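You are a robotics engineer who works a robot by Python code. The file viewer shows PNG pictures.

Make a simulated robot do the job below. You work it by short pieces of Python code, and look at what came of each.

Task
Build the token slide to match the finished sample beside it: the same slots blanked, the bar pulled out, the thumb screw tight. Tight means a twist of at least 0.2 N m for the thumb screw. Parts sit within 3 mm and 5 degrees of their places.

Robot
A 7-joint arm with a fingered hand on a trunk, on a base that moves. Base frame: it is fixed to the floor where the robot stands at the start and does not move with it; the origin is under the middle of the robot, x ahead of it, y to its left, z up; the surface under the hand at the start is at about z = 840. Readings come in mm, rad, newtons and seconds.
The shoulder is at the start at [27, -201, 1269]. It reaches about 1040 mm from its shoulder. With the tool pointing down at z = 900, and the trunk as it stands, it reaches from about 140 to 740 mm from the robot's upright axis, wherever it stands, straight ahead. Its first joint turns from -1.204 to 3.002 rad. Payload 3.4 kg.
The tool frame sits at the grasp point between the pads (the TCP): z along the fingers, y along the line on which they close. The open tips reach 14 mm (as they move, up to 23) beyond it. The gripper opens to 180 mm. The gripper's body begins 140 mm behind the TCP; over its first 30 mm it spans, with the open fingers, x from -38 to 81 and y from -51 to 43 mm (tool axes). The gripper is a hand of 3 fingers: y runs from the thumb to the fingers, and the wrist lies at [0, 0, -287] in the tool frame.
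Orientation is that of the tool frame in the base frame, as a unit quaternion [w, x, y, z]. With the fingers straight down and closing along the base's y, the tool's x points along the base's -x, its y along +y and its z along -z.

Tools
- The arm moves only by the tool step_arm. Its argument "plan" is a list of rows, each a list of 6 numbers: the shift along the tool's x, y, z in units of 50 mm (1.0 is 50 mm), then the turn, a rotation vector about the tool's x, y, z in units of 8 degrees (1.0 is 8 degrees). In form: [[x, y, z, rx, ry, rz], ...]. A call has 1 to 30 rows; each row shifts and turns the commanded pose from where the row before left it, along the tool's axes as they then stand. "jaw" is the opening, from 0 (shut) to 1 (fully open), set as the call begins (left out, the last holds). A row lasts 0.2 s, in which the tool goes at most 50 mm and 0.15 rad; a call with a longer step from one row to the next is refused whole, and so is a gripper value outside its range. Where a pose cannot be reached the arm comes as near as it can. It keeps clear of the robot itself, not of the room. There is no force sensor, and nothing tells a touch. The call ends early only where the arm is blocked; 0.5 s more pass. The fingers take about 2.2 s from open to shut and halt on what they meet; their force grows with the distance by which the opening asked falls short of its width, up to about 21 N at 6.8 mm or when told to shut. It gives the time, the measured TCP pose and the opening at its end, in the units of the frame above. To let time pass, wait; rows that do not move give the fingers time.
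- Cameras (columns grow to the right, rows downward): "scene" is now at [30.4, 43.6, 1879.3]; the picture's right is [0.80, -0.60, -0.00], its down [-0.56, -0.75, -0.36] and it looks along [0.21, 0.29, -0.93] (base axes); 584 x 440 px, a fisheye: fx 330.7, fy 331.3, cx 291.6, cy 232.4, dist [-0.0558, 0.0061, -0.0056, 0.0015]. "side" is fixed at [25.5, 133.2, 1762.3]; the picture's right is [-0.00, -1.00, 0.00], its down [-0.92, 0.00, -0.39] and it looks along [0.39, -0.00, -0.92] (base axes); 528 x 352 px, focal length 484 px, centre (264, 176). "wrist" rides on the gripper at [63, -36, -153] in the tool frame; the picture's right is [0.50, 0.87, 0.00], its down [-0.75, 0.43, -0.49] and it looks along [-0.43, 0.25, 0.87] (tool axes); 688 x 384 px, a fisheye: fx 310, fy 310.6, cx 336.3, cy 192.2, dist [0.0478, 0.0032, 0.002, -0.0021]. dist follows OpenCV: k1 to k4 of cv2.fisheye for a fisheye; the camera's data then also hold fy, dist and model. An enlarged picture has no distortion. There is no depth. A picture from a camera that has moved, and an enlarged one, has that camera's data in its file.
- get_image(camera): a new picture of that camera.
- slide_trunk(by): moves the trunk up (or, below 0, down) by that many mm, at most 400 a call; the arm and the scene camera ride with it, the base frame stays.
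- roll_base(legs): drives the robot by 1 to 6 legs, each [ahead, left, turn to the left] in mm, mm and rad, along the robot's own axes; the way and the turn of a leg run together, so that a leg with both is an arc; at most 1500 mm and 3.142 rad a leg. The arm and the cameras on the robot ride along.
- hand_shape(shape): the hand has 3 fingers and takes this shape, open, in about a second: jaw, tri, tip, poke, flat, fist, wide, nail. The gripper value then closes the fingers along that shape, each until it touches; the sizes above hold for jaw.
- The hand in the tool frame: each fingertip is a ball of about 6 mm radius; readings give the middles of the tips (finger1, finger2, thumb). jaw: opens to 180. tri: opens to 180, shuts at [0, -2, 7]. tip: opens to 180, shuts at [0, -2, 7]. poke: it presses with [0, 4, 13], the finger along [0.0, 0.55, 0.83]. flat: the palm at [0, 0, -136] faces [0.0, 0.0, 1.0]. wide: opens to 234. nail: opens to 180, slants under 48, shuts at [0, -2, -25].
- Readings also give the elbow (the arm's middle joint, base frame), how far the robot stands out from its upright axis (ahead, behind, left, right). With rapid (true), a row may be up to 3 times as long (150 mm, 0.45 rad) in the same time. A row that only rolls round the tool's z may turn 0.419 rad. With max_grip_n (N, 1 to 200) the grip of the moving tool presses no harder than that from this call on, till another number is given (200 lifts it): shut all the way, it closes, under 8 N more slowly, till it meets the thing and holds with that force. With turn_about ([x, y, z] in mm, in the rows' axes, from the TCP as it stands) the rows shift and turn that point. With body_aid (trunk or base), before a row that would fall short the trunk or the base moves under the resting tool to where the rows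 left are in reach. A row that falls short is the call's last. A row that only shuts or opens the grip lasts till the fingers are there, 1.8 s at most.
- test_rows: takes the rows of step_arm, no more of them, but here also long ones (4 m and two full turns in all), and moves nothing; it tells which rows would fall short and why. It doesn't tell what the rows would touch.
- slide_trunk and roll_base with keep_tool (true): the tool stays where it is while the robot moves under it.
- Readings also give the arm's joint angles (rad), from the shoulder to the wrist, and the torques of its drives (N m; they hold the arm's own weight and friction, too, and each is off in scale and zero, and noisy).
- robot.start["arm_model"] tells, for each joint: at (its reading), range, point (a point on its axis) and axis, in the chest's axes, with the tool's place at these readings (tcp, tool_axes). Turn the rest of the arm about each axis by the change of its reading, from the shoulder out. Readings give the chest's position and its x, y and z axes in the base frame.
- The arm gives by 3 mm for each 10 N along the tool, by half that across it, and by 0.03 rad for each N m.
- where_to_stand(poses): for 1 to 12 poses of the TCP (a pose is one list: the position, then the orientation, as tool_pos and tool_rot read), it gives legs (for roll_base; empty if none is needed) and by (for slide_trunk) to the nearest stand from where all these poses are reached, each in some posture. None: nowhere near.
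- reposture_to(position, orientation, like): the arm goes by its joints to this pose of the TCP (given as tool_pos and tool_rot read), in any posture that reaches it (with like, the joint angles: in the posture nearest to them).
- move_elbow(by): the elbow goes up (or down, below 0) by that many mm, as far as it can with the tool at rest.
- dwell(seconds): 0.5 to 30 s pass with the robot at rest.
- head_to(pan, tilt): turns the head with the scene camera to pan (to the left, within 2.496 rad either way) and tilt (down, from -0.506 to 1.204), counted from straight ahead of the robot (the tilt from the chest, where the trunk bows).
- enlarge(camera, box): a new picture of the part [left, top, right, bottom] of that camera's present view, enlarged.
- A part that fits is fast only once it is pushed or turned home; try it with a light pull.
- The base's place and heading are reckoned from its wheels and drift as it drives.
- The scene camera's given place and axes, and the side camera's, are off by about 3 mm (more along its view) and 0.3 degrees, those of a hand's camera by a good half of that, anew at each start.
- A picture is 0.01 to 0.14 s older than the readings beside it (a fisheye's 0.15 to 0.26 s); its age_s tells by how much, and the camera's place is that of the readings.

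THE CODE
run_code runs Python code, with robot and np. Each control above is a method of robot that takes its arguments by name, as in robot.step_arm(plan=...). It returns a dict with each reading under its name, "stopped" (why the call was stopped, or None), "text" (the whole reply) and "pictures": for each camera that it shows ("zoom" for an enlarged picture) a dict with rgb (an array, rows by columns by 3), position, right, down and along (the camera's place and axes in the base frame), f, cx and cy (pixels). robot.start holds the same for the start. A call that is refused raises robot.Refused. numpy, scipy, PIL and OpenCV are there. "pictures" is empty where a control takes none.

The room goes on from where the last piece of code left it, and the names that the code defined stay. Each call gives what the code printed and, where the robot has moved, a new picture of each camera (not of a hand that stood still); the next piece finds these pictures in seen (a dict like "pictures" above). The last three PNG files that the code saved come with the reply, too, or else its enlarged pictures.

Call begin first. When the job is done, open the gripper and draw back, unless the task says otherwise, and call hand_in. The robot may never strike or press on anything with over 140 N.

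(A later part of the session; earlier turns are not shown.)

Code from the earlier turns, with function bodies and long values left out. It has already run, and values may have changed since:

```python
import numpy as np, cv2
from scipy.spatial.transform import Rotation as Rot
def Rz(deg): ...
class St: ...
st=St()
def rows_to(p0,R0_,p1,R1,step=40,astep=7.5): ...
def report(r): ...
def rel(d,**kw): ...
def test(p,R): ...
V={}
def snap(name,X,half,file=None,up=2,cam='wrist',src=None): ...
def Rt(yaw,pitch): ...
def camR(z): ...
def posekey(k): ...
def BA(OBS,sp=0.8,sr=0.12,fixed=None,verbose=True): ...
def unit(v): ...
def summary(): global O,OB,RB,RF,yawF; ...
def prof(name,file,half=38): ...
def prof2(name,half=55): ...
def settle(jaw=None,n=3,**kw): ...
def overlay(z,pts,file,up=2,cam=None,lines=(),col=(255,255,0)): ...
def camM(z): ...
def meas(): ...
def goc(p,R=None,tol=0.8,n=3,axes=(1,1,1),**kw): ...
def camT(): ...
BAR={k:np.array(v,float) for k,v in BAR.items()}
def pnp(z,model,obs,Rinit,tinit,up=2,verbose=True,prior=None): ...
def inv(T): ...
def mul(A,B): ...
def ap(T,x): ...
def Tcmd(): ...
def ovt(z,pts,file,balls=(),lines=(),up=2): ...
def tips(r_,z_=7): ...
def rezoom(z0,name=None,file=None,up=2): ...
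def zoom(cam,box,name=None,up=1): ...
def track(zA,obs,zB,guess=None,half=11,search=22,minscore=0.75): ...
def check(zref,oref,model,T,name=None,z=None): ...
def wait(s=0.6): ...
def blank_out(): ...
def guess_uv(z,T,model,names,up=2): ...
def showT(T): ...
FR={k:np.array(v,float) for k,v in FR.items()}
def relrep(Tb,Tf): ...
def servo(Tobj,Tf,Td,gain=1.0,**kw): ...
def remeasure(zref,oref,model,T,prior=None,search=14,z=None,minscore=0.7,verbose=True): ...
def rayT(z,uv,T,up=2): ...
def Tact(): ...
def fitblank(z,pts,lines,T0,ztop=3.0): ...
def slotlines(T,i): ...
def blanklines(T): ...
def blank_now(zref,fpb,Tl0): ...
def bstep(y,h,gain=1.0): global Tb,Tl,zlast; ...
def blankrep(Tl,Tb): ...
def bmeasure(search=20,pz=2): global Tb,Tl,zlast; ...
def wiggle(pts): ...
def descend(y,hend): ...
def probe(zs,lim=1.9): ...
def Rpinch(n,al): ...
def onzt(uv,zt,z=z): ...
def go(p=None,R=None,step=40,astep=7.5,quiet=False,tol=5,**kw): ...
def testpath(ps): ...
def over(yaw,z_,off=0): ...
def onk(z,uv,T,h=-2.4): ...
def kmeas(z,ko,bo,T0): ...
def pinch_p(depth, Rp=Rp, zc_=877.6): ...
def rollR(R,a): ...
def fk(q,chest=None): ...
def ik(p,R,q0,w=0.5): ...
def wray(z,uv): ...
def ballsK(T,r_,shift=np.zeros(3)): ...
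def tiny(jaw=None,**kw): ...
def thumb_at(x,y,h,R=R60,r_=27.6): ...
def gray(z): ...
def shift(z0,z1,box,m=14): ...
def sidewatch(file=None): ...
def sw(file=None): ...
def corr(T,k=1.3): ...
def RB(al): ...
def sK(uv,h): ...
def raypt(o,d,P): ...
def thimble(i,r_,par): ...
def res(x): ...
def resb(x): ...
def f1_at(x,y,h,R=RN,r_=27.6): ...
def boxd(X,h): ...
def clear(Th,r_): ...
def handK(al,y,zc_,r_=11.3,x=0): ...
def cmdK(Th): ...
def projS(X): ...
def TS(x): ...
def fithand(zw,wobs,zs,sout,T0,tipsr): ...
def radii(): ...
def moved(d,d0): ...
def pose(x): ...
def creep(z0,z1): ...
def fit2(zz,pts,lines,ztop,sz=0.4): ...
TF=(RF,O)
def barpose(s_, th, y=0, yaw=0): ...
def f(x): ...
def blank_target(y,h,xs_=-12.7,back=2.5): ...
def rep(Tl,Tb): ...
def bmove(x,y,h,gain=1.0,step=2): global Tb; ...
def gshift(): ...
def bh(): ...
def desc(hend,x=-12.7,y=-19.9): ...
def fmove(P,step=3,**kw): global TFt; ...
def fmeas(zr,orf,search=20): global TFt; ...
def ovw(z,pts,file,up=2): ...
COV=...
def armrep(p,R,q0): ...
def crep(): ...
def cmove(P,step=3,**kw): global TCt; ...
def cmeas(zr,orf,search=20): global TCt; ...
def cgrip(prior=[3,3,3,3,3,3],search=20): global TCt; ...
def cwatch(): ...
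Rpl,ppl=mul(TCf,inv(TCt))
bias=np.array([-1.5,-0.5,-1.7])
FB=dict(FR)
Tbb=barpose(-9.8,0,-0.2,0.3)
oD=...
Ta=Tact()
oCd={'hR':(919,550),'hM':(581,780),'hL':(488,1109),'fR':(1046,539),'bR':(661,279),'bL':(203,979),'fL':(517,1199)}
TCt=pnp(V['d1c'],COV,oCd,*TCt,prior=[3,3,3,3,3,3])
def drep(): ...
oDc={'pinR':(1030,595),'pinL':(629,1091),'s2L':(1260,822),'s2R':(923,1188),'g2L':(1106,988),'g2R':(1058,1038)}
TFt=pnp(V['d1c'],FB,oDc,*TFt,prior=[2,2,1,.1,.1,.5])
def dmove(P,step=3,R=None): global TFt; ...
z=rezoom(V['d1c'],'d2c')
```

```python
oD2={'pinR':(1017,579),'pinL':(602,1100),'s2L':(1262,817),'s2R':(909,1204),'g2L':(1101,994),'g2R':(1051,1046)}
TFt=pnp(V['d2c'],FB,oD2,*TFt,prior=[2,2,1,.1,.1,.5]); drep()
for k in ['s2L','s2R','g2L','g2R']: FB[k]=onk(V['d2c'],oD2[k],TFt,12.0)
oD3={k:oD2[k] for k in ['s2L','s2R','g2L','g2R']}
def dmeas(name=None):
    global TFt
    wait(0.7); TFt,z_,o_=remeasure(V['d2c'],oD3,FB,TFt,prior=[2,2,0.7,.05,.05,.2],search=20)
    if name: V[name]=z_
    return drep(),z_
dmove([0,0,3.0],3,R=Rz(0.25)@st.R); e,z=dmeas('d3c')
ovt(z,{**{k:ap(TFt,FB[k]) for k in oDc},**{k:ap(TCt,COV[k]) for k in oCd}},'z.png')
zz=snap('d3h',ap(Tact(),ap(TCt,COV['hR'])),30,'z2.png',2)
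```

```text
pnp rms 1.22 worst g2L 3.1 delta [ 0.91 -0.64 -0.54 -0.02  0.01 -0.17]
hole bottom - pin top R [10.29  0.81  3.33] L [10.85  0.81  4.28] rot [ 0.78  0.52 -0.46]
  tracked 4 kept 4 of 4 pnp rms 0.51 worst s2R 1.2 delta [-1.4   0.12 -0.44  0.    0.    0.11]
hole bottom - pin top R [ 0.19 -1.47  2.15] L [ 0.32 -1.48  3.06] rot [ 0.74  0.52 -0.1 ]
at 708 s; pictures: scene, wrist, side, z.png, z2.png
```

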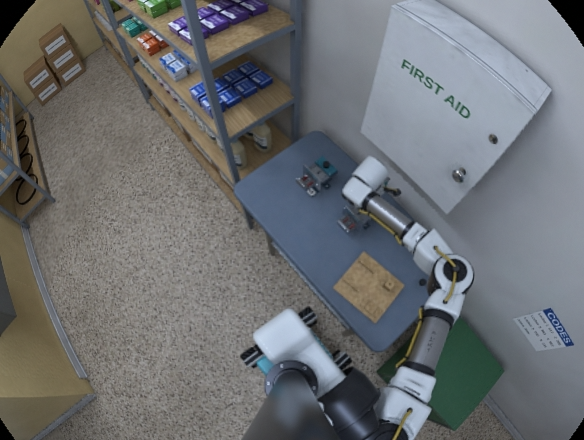

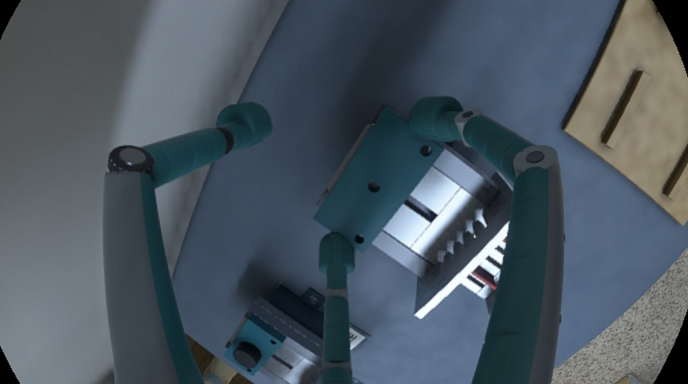

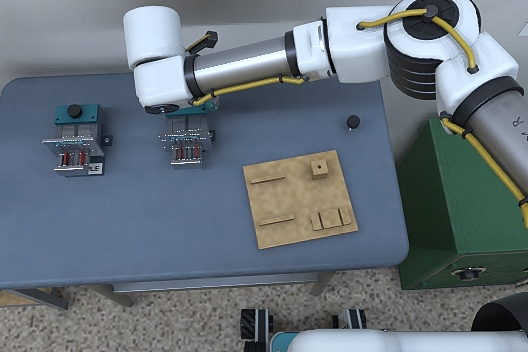

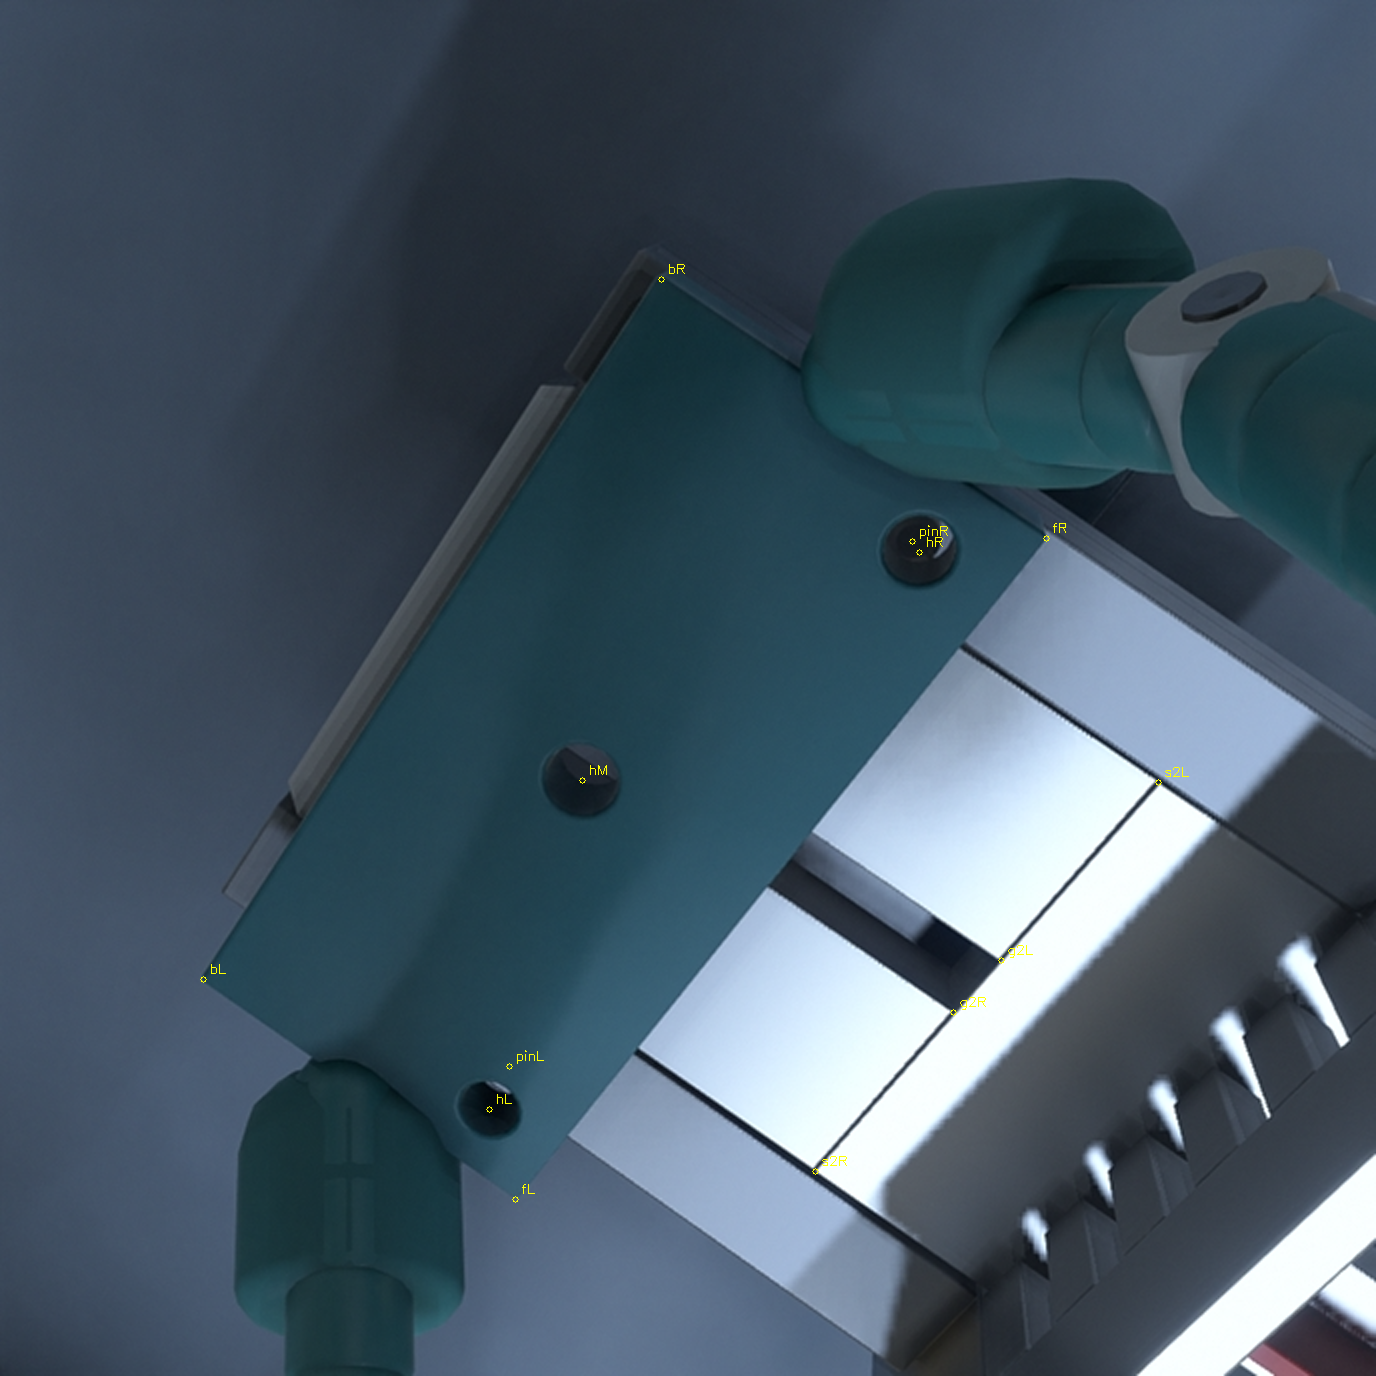

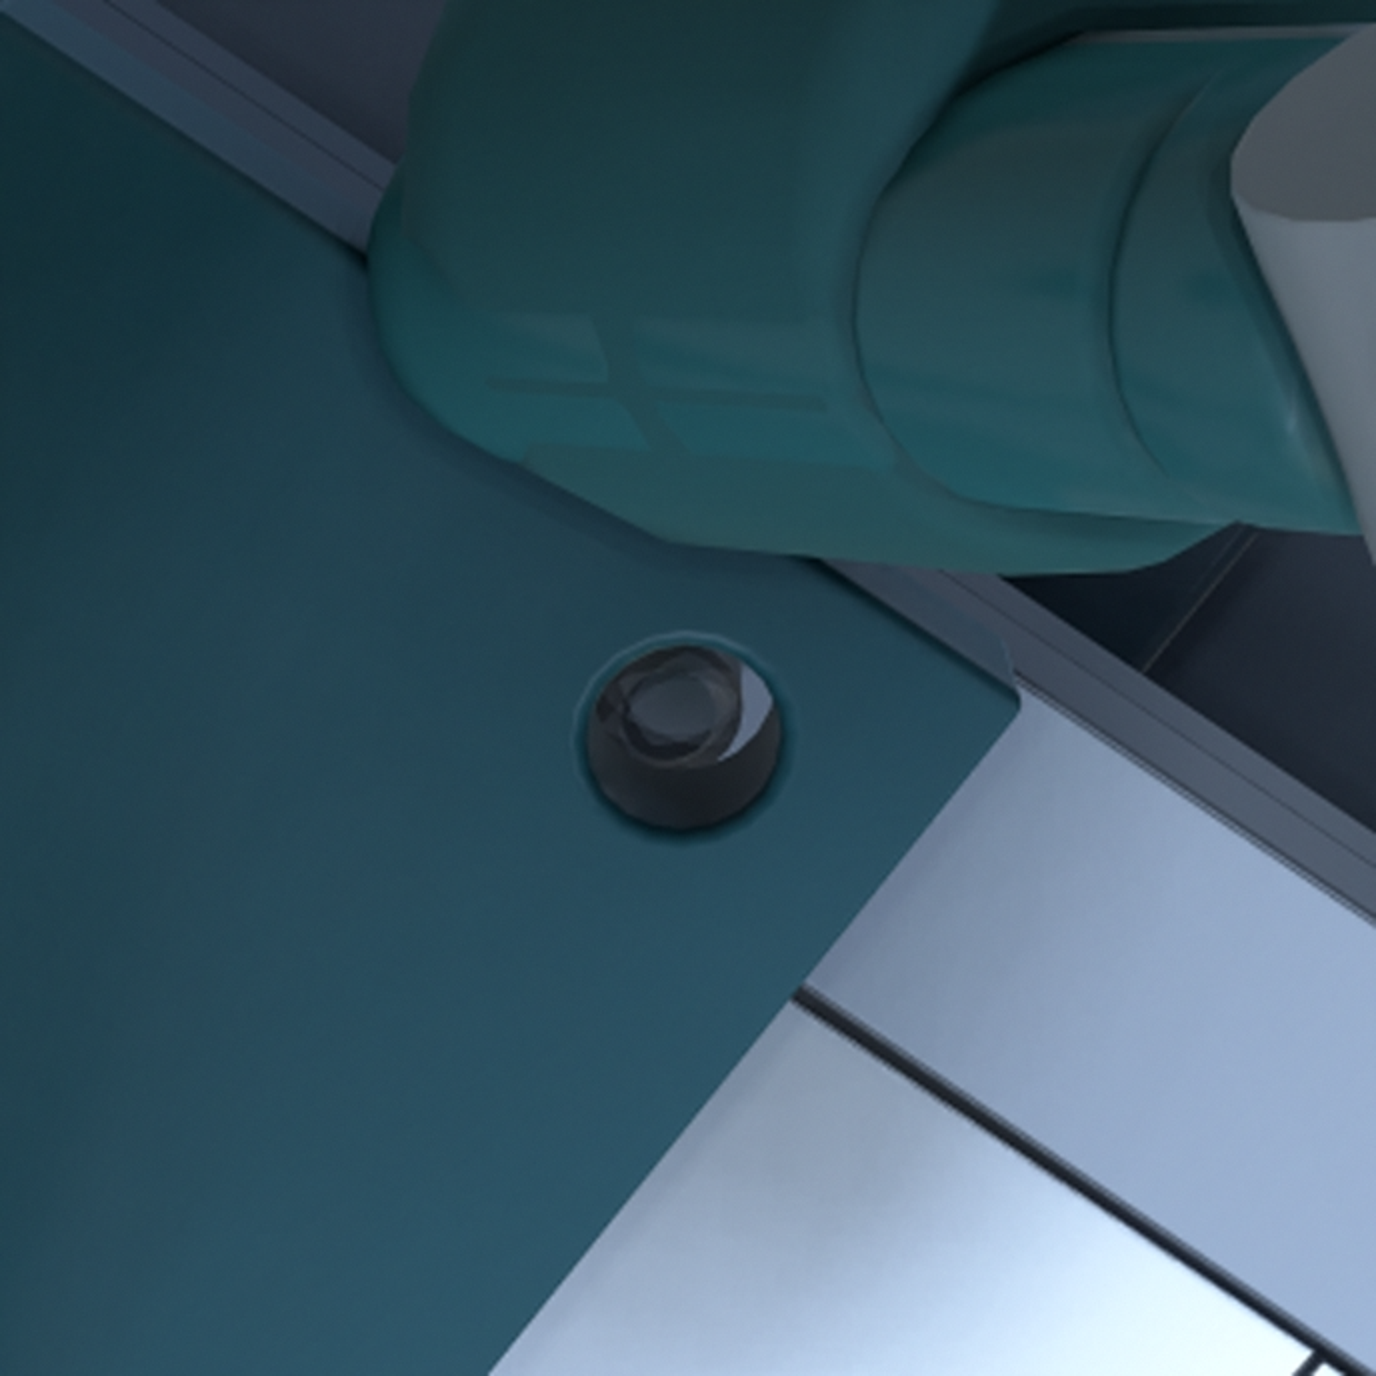

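```python
fpc={'f1':(1223,297),'f2':(348,1268),'hL':(488,1109),'bL':(203,979)}
def dstep(h,gain=0.6):
    global e
    dmove([e[0]*(1-gain),e[1]*(1-gain),h],1); e,z_=dmeas()
    t_=track(V['d3c'],fpc,z_,half=22,search=14,minscore=0.5); sh={k:(np.array(v)-fpc[k]).round(1).tolist() for k,v in t_.items()}
    print('   ',h,sh,st.last['joint torques'][:5]); return z_,sh
z,sh=dstep(1.8)
for i in range(3):
    if np.hypot(e[0],e[1])>0.55: z,sh=dstep(1.5)
if np.hypot(e[0],e[1])<=0.7:
    for h in [0,-1.5,-3]:
        z,sh=dstep(h,0.4)
        if max(np.abs(v).max() for v in sh.values())>5 or e[2]-h>1.5: break
ovt(z,{**{k:ap(TFt,FB[k]) for k in oDc},**{k:ap(TCt,COV[k]) for k in oCd}},'z.png')
zz=rezoom(V['d3h'],'d4h','z2.png',1)
```

```text
tracked 4 kept 4 of 4 pnp rms 0.34 worst s2R 0.7 delta [ 0.48  0.01 -0.22  0.    0.    0.08]
hole bottom - pin top R [ 0.17 -0.05  1.16] L [ 0.2  -0.06  2.04] rot [ 0.72  0.52 -0.02]
    1.8 {'f1': [0.1, 0.2], 'f2': [-0.9, -0.4], 'hL': [-1.4, -0.4], 'bL': [-1.2, -0.3]} [25.19, -0.6, 8.16, -0.64, -1.31]
  tracked 4 kept 4 of 4 pnp rms 0.21 worst s2L 0.3 delta [-0.11 -0.24  0.    0.    0.    0.02]
hole bottom - pin top R [-0.12 -0.13 -0.51] L [-0.12 -0.13  0.36] rot [0.71 0.52 0.  ]
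    0 {'f1': [-0.0, -0.0], 'f2': [0.0, -0.0], 'hL': [-0.0, -0.0], 'bL': [-0.0, -0.0]} [24.69, -1.23, 8.22, -1.01, -1.22]
  tracked 4 kept 4 of 4 pnp rms 0.32 worst g2R 0.6 delta [-0.12 -0.03  0.08  0.    0.    0.02]
hole bottom - pin top R [-0.11 -0.18 -1.87] L [-0.13 -0.19 -1.  ] rot [0.71 0.52 0.02]
    -1.5 {'f1': [0.1, 0.1], 'f2': [-1.0, -0.5], 'hL': [-1.7, 0.2], 'bL': [-1.2, -0.3]} [25.39, -0.22, 8.14, -1.46, -1.26]
  tracked 4 kept 4 of 4 pnp rms 0.25 worst s2L 0.4 delta [ 0.12 -0.27  0.33  0.    0.   -0.01]
hole bottom - pin top R [-0.42  0.   -3.2 ] L [-0.44 -0.   -2.33] rot [0.71 0.52 0.01]
    -3 {'f1': [0.4, 0.6], 'f2': [-1.2, -0.0], 'hL': [-2.6, 3.4], 'bL': [-0.3, -1.9]} [24.72, -0.86, 7.78, -1.01, -1.16]
at 713 s; pictures: scene, wrist, side, z.png, z2.png
```

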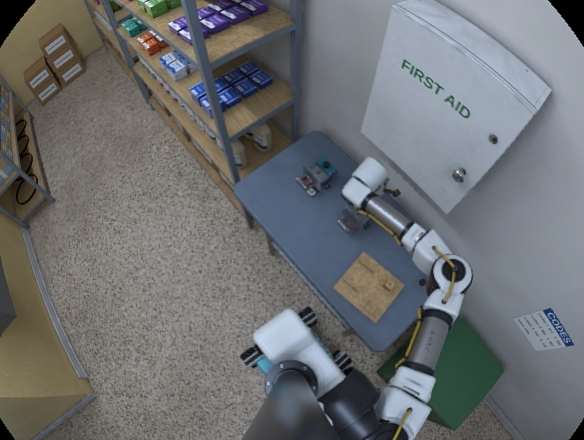

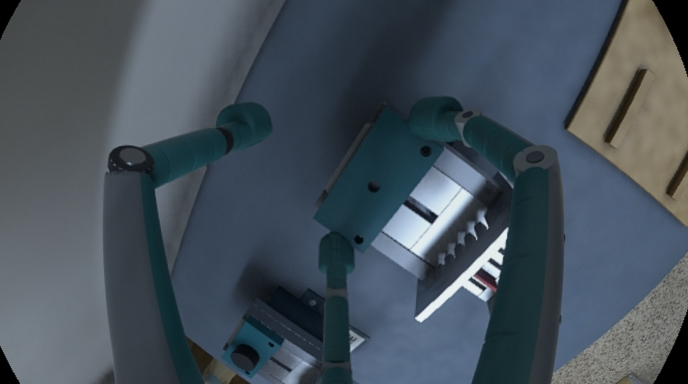

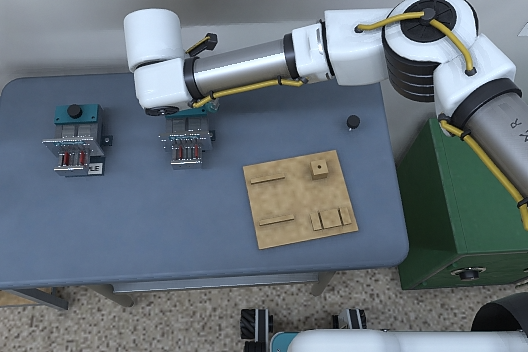

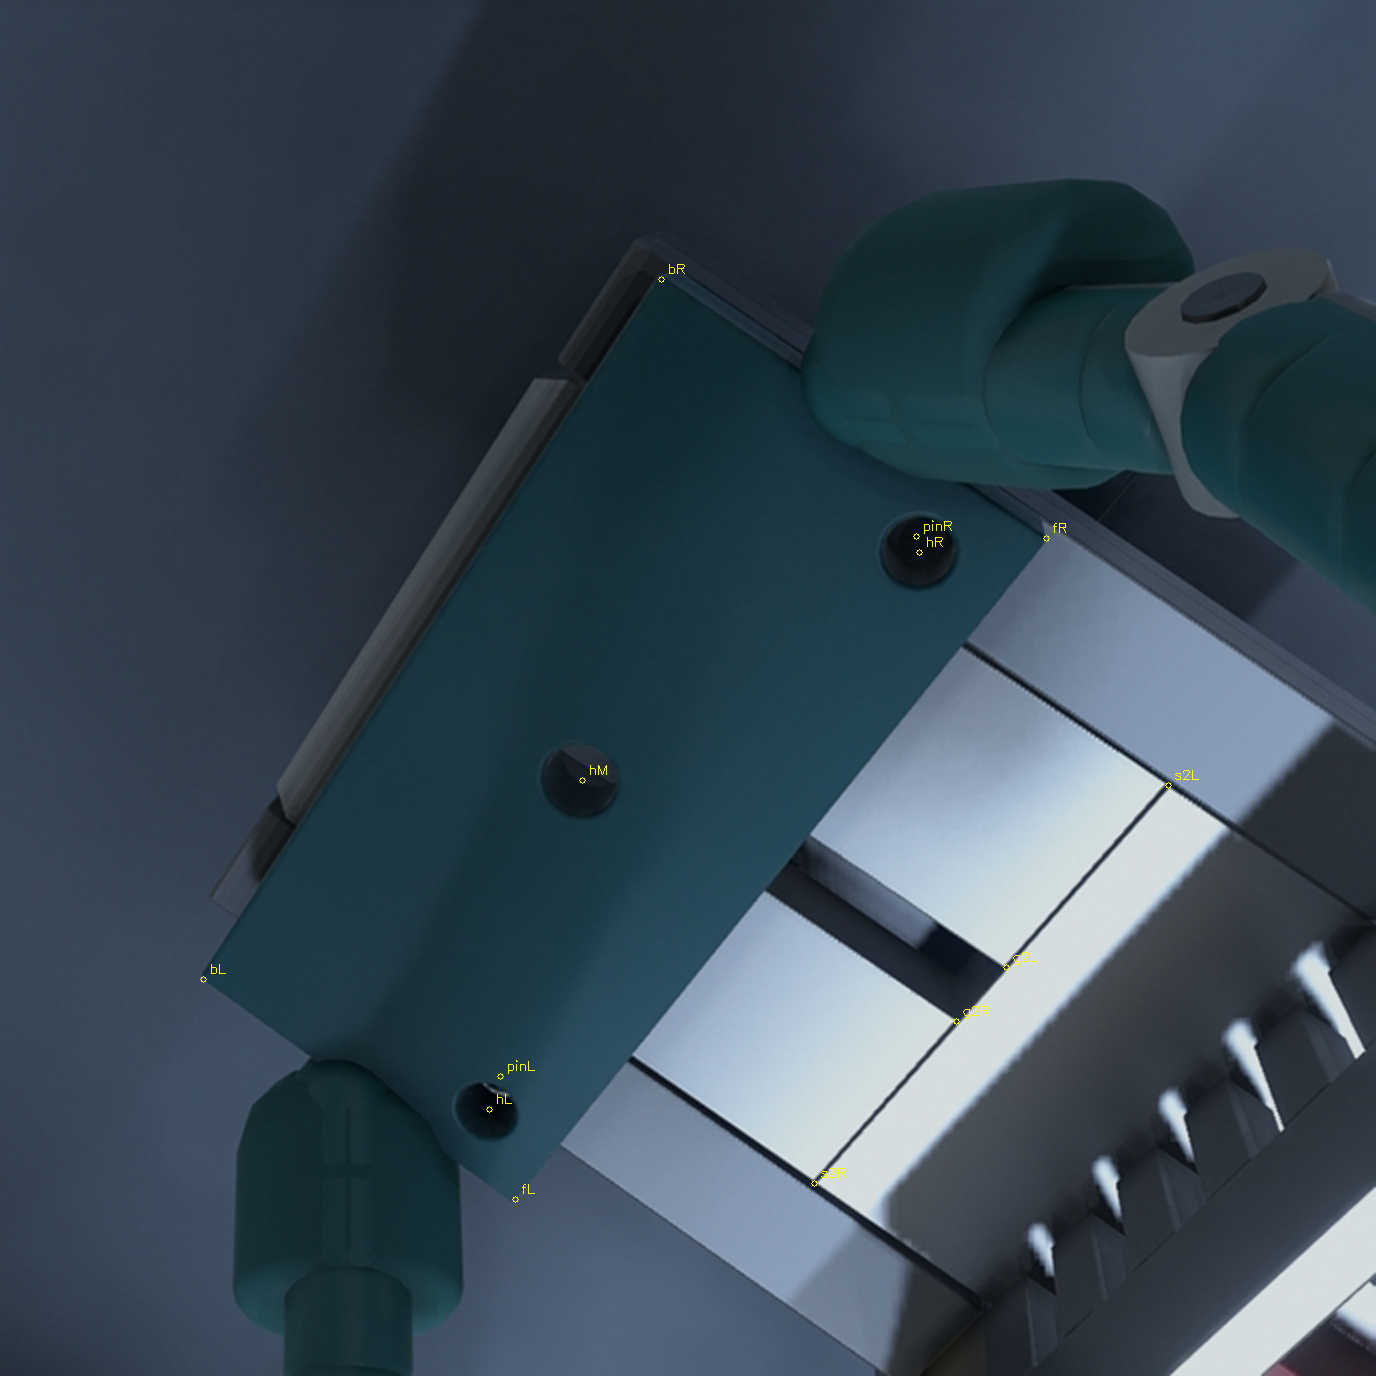

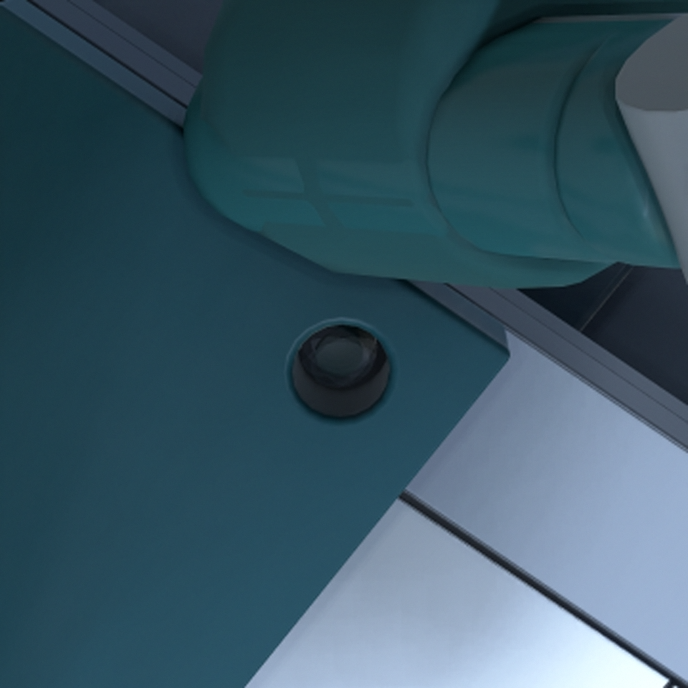

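```python
for h in [-4.3,-5.6,-6.8]:
    z,sh=dstep(h,0.6)
    if max(np.abs(v).max() for v in sh.values())>9 or e[2]-h>1.5: break
ovt(z,{**{k:ap(TFt,FB[k]) for k in oDc},**{k:ap(TCt,COV[k]) for k in oCd}},'z.png')
zz=rezoom(V['d3h'],'d5h','z2.png',1)
```

```text
tracked 4 kept 4 of 4 pnp rms 0.22 worst s2R 0.3 delta [-0.27  0.4  -0.14 -0.   -0.   -0.03]
hole bottom - pin top R [ 0.25 -0.28 -4.75] L [ 0.26 -0.29 -3.87] rot [ 0.72  0.52 -0.01]
    -4.3 {'f1': [-0.7, 5.1], 'f2': [-2.1, 1.4], 'hL': [-3.2, 1.8], 'bL': [0.2, -1.3]} [26.23, -0.62, 7.19, -1.44, -1.26]
  tracked 4 kept 4 of 4 pnp rms 0.12 worst s2R 0.2 delta [ 0.07 -0.09 -0.11 -0.   -0.   -0.01]
hole bottom - pin top R [ 0.03 -0.05 -6.17] L [ 0.06 -0.05 -5.29] rot [ 0.72  0.52 -0.02]
    -5.6 {'f1': [-1.3, 2.1], 'f2': [-0.4, 0.5], 'hL': [-2.4, 3.5], 'bL': [0.5, -0.4]} [25.24, -0.75, 8.65, -1.05, -1.21]
  tracked 4 kept 4 of 4 pnp rms 0.38 worst s2R 0.9 delta [-0.03  0.11 -0.33 -0.   -0.   -0.03]
hole bottom - pin top R [ 0.2  -0.06 -7.53] L [ 0.26 -0.07 -6.64] rot [ 0.72  0.52 -0.04]
    -6.8 {'f1': [-0.9, 1.6], 'f2': [-0.4, 0.5], 'hL': [-2.3, 9.7], 'bL': [1.5, -1.4]} [25.05, -1.52, 7.61, -0.68, -1.34]
at 717 s; pictures: scene, wrist, side, z.png, z2.png
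```

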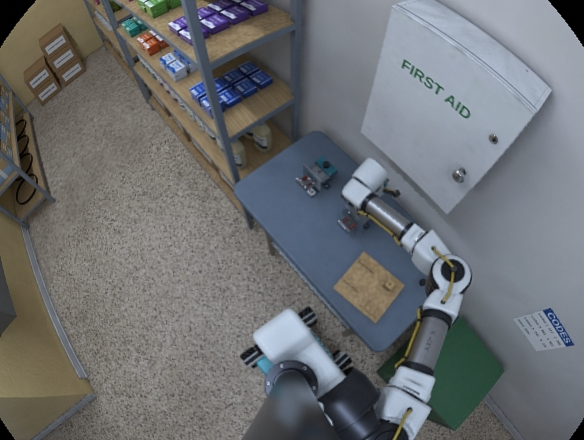

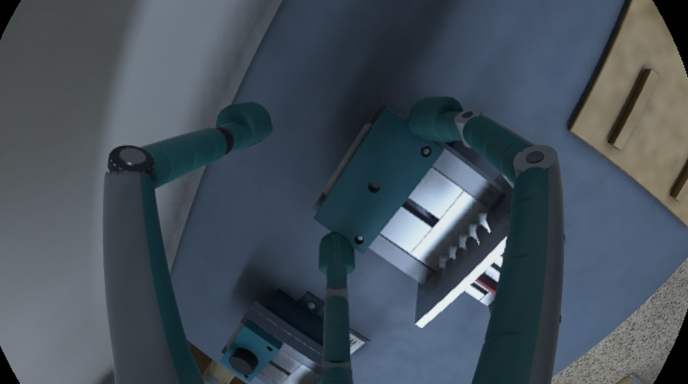

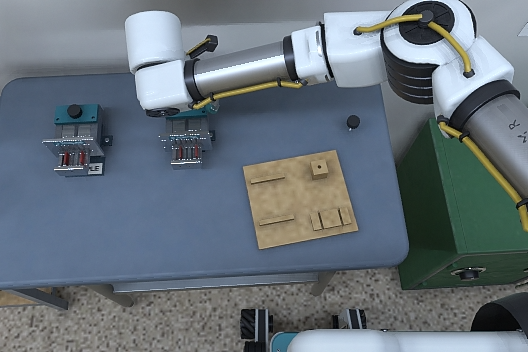

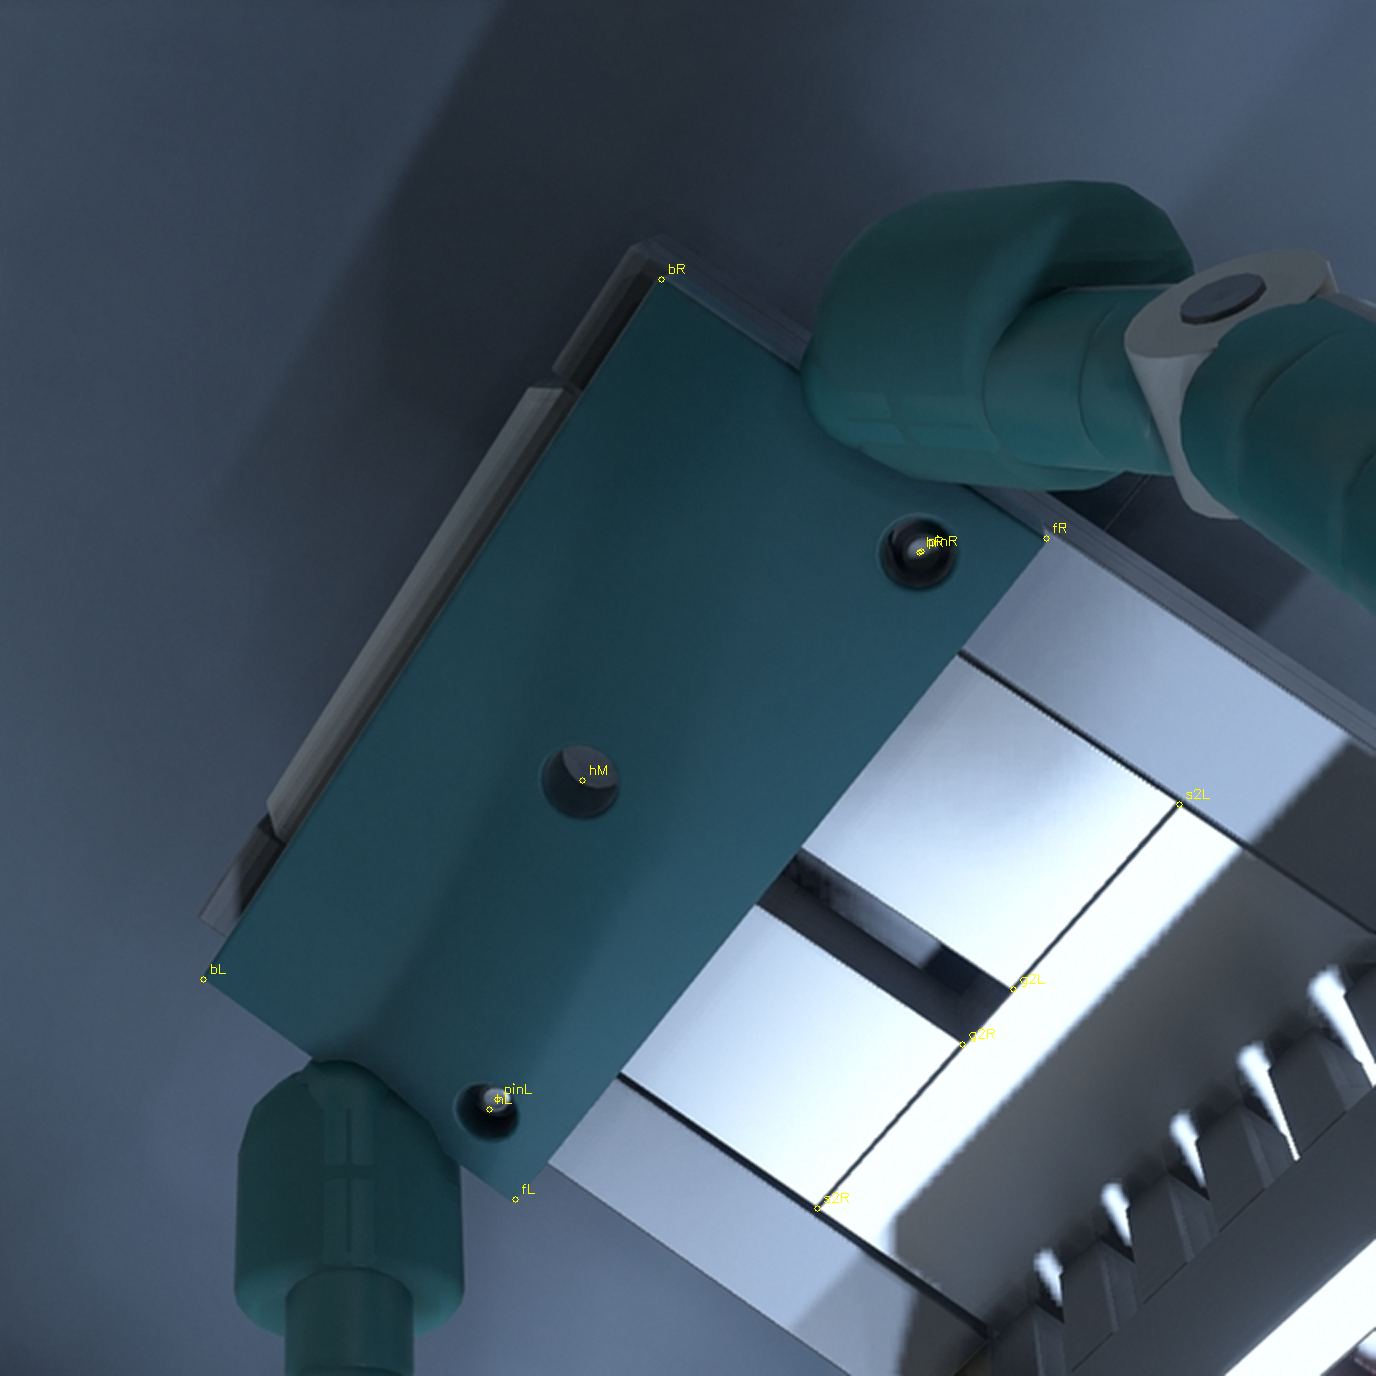

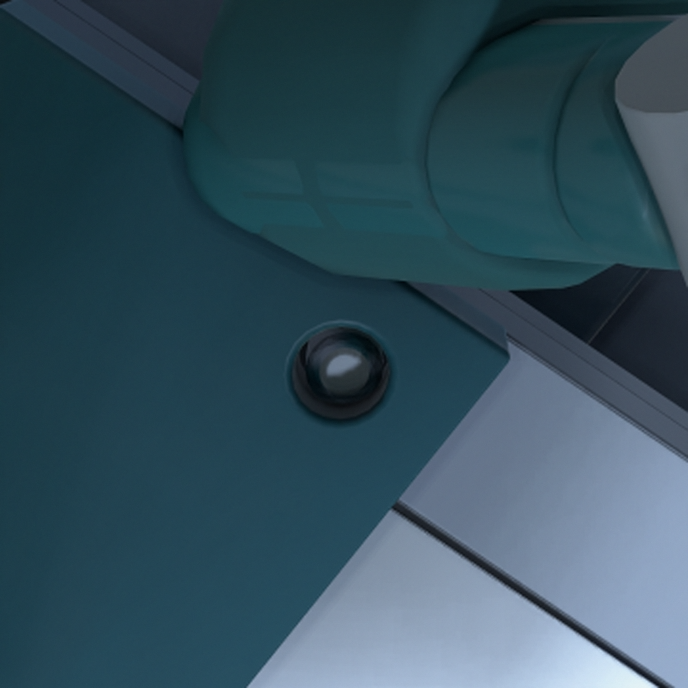

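```python
z,sh=dstep(-7.7,0.3)
settle(jaw=0.66,max_grip_n=200); wait(0.6); print(st.last['fingertips'])
z=rezoom(V['d1c'],'d6','z.png',1)
go(st.p+[0,0,15],step=4,tol=7); go(st.p+[-8,0,25],step=8,tol=7); wait(0.7)
z=snap('d7',ap(TF,[65,0,20]),85,'z2.png',2)
```

```text
tracked 4 kept 4 of 4 pnp rms 0.33 worst g2L 0.6 delta [ 0.15 -0.1   0.19  0.    0.   -0.  ]
hole bottom - pin top R [-0.03  0.11 -7.99] L [ 0.03  0.11 -7.11] rot [ 0.72  0.52 -0.04]
    -7.7 {'f1': [-1.1, 2.1], 'f2': [0.0, 0.4], 'hL': [-1.7, 11.0], 'bL': [1.0, -0.9]} [24.78, -0.49, 8.08, -0.54, -1.14]
[[56.8, 33.9, 7.2], [-56.7, 33.5, 7.4], [0.3, -65.8, 6.7]]
t 722.9 cmd [557.49 293.77 950.48] meas-cmd [-1.39 -2.57 -2.38] rot err deg [-0.05 -0.07 -0.17] w 119.5 stop None
t 724.0 cmd [549.49 293.77 975.48] meas-cmd [-2.19 -2.67 -1.78] rot err deg [-0.05 -0.07 -0.17] w 119.5 stop None
at 725 s; pictures: scene, wrist, side, z.png, z2.png
```

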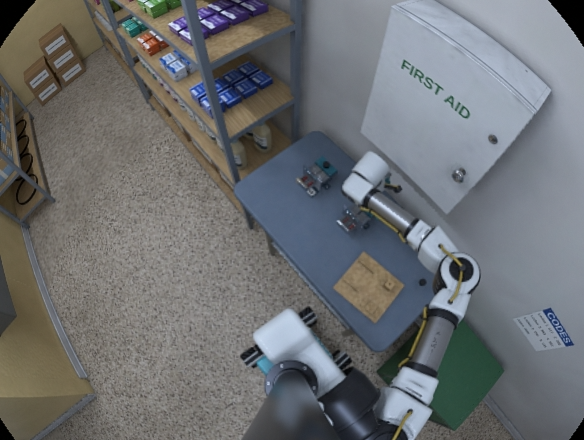

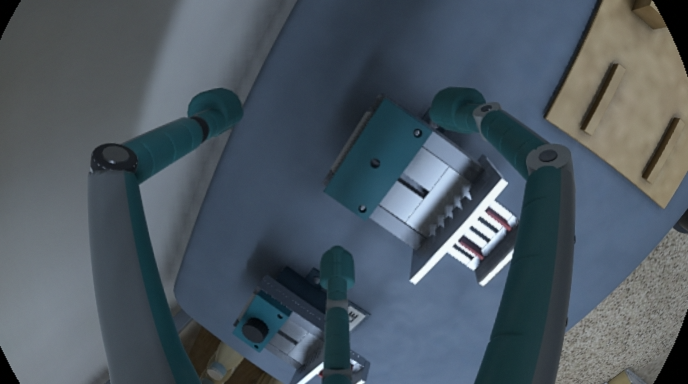

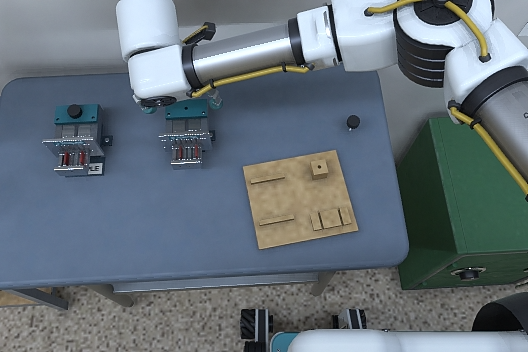

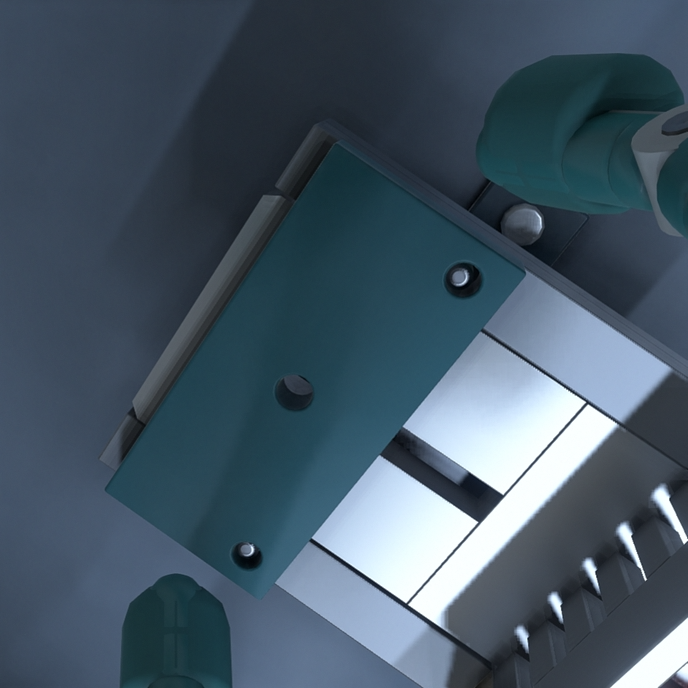

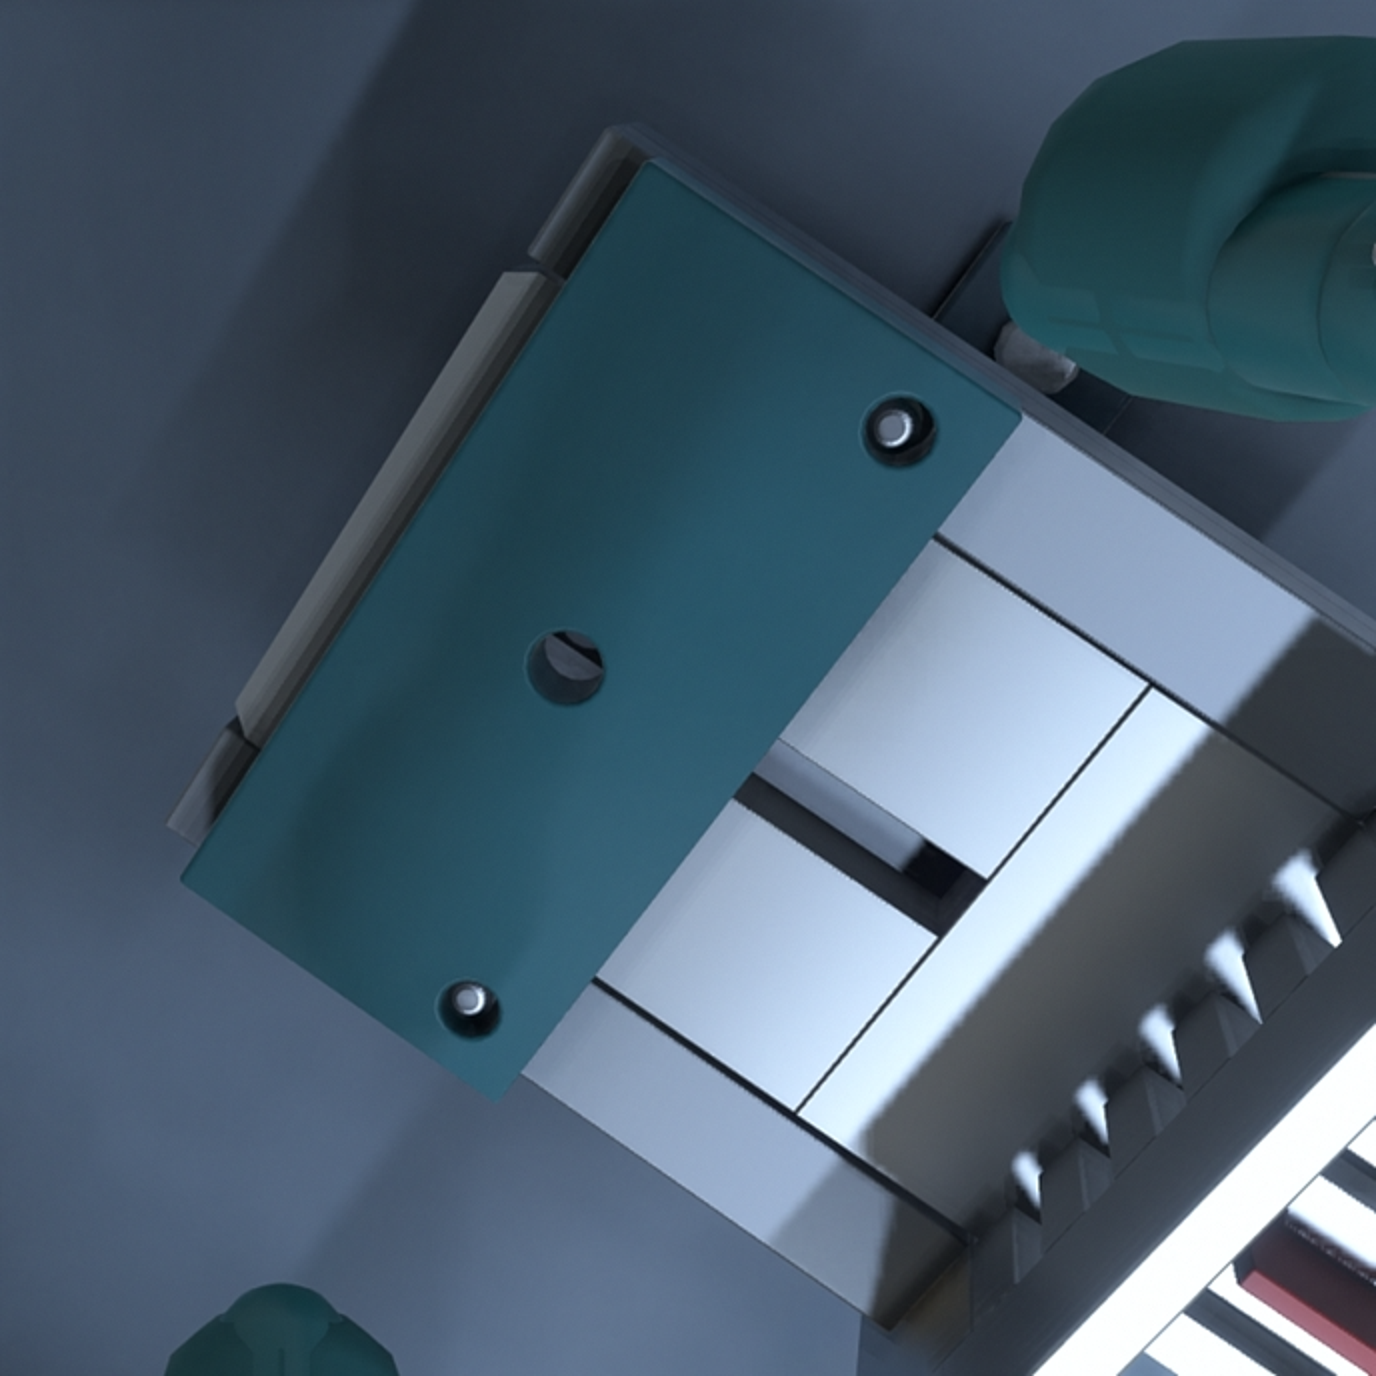

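```python
Rs=Rt(-30,10); S0=np.array([527,-56.5,881.])
print(testpath([([520,260,1000],st.R),([490,130,1000],Rt(30,12)),(S0+[-10,0,70],Rs),(S0,Rs)]))
go([520,260,1000],step=15,tol=7,jaw=0.45); go([490,130,1000],Rt(30,12),step=25,tol=8); go(S0+[-12,0,70],Rs,step=25,tol=8); wait(0.8)
print(st.last['joint angles'])
z=snap('e1',S0+[0,0,-18],40,'z.png',2)
z=snap('e1s',S0+[0,0,-18],15,'s.png',2,'side')
z=snap('samS3',ap((RF,np.array([444.9,507.2,894.2])),[75,0,25]),22,'s2.png',2,'side')
```

```text
every row is in reach
fingertips at the last pose, as now bent (base frame): [[494.0, -2.0, 865.0], [591.0, -59.0, 884.0], [493.0, -116.0, 866.0]]
t 726.7 cmd [ 520.  260. 1000.] meas-cmd [-2.9 -2.1 -2.1] rot err deg [-0.05 -0.07 -0.17] w 81.3 stop None
t 729.0 cmd [ 490.  130. 1000.] meas-cmd [-3.  -2.2 -1.2] rot err deg [ 0.24  0.06 -0.14] w 81.3 stop None
t 731.4 cmd [515.  -56.5 951. ] meas-cmd [-2.8 -2.9 -1.8] rot err deg [-0.15  0.07 -0.15] w 81.3 stop None
[1.286, 0.623, -1.676, 2.087, 1.054, -1.447, 0.473]
at 732 s; pictures: scene, wrist, side, z.png, s.png, s2.png
```

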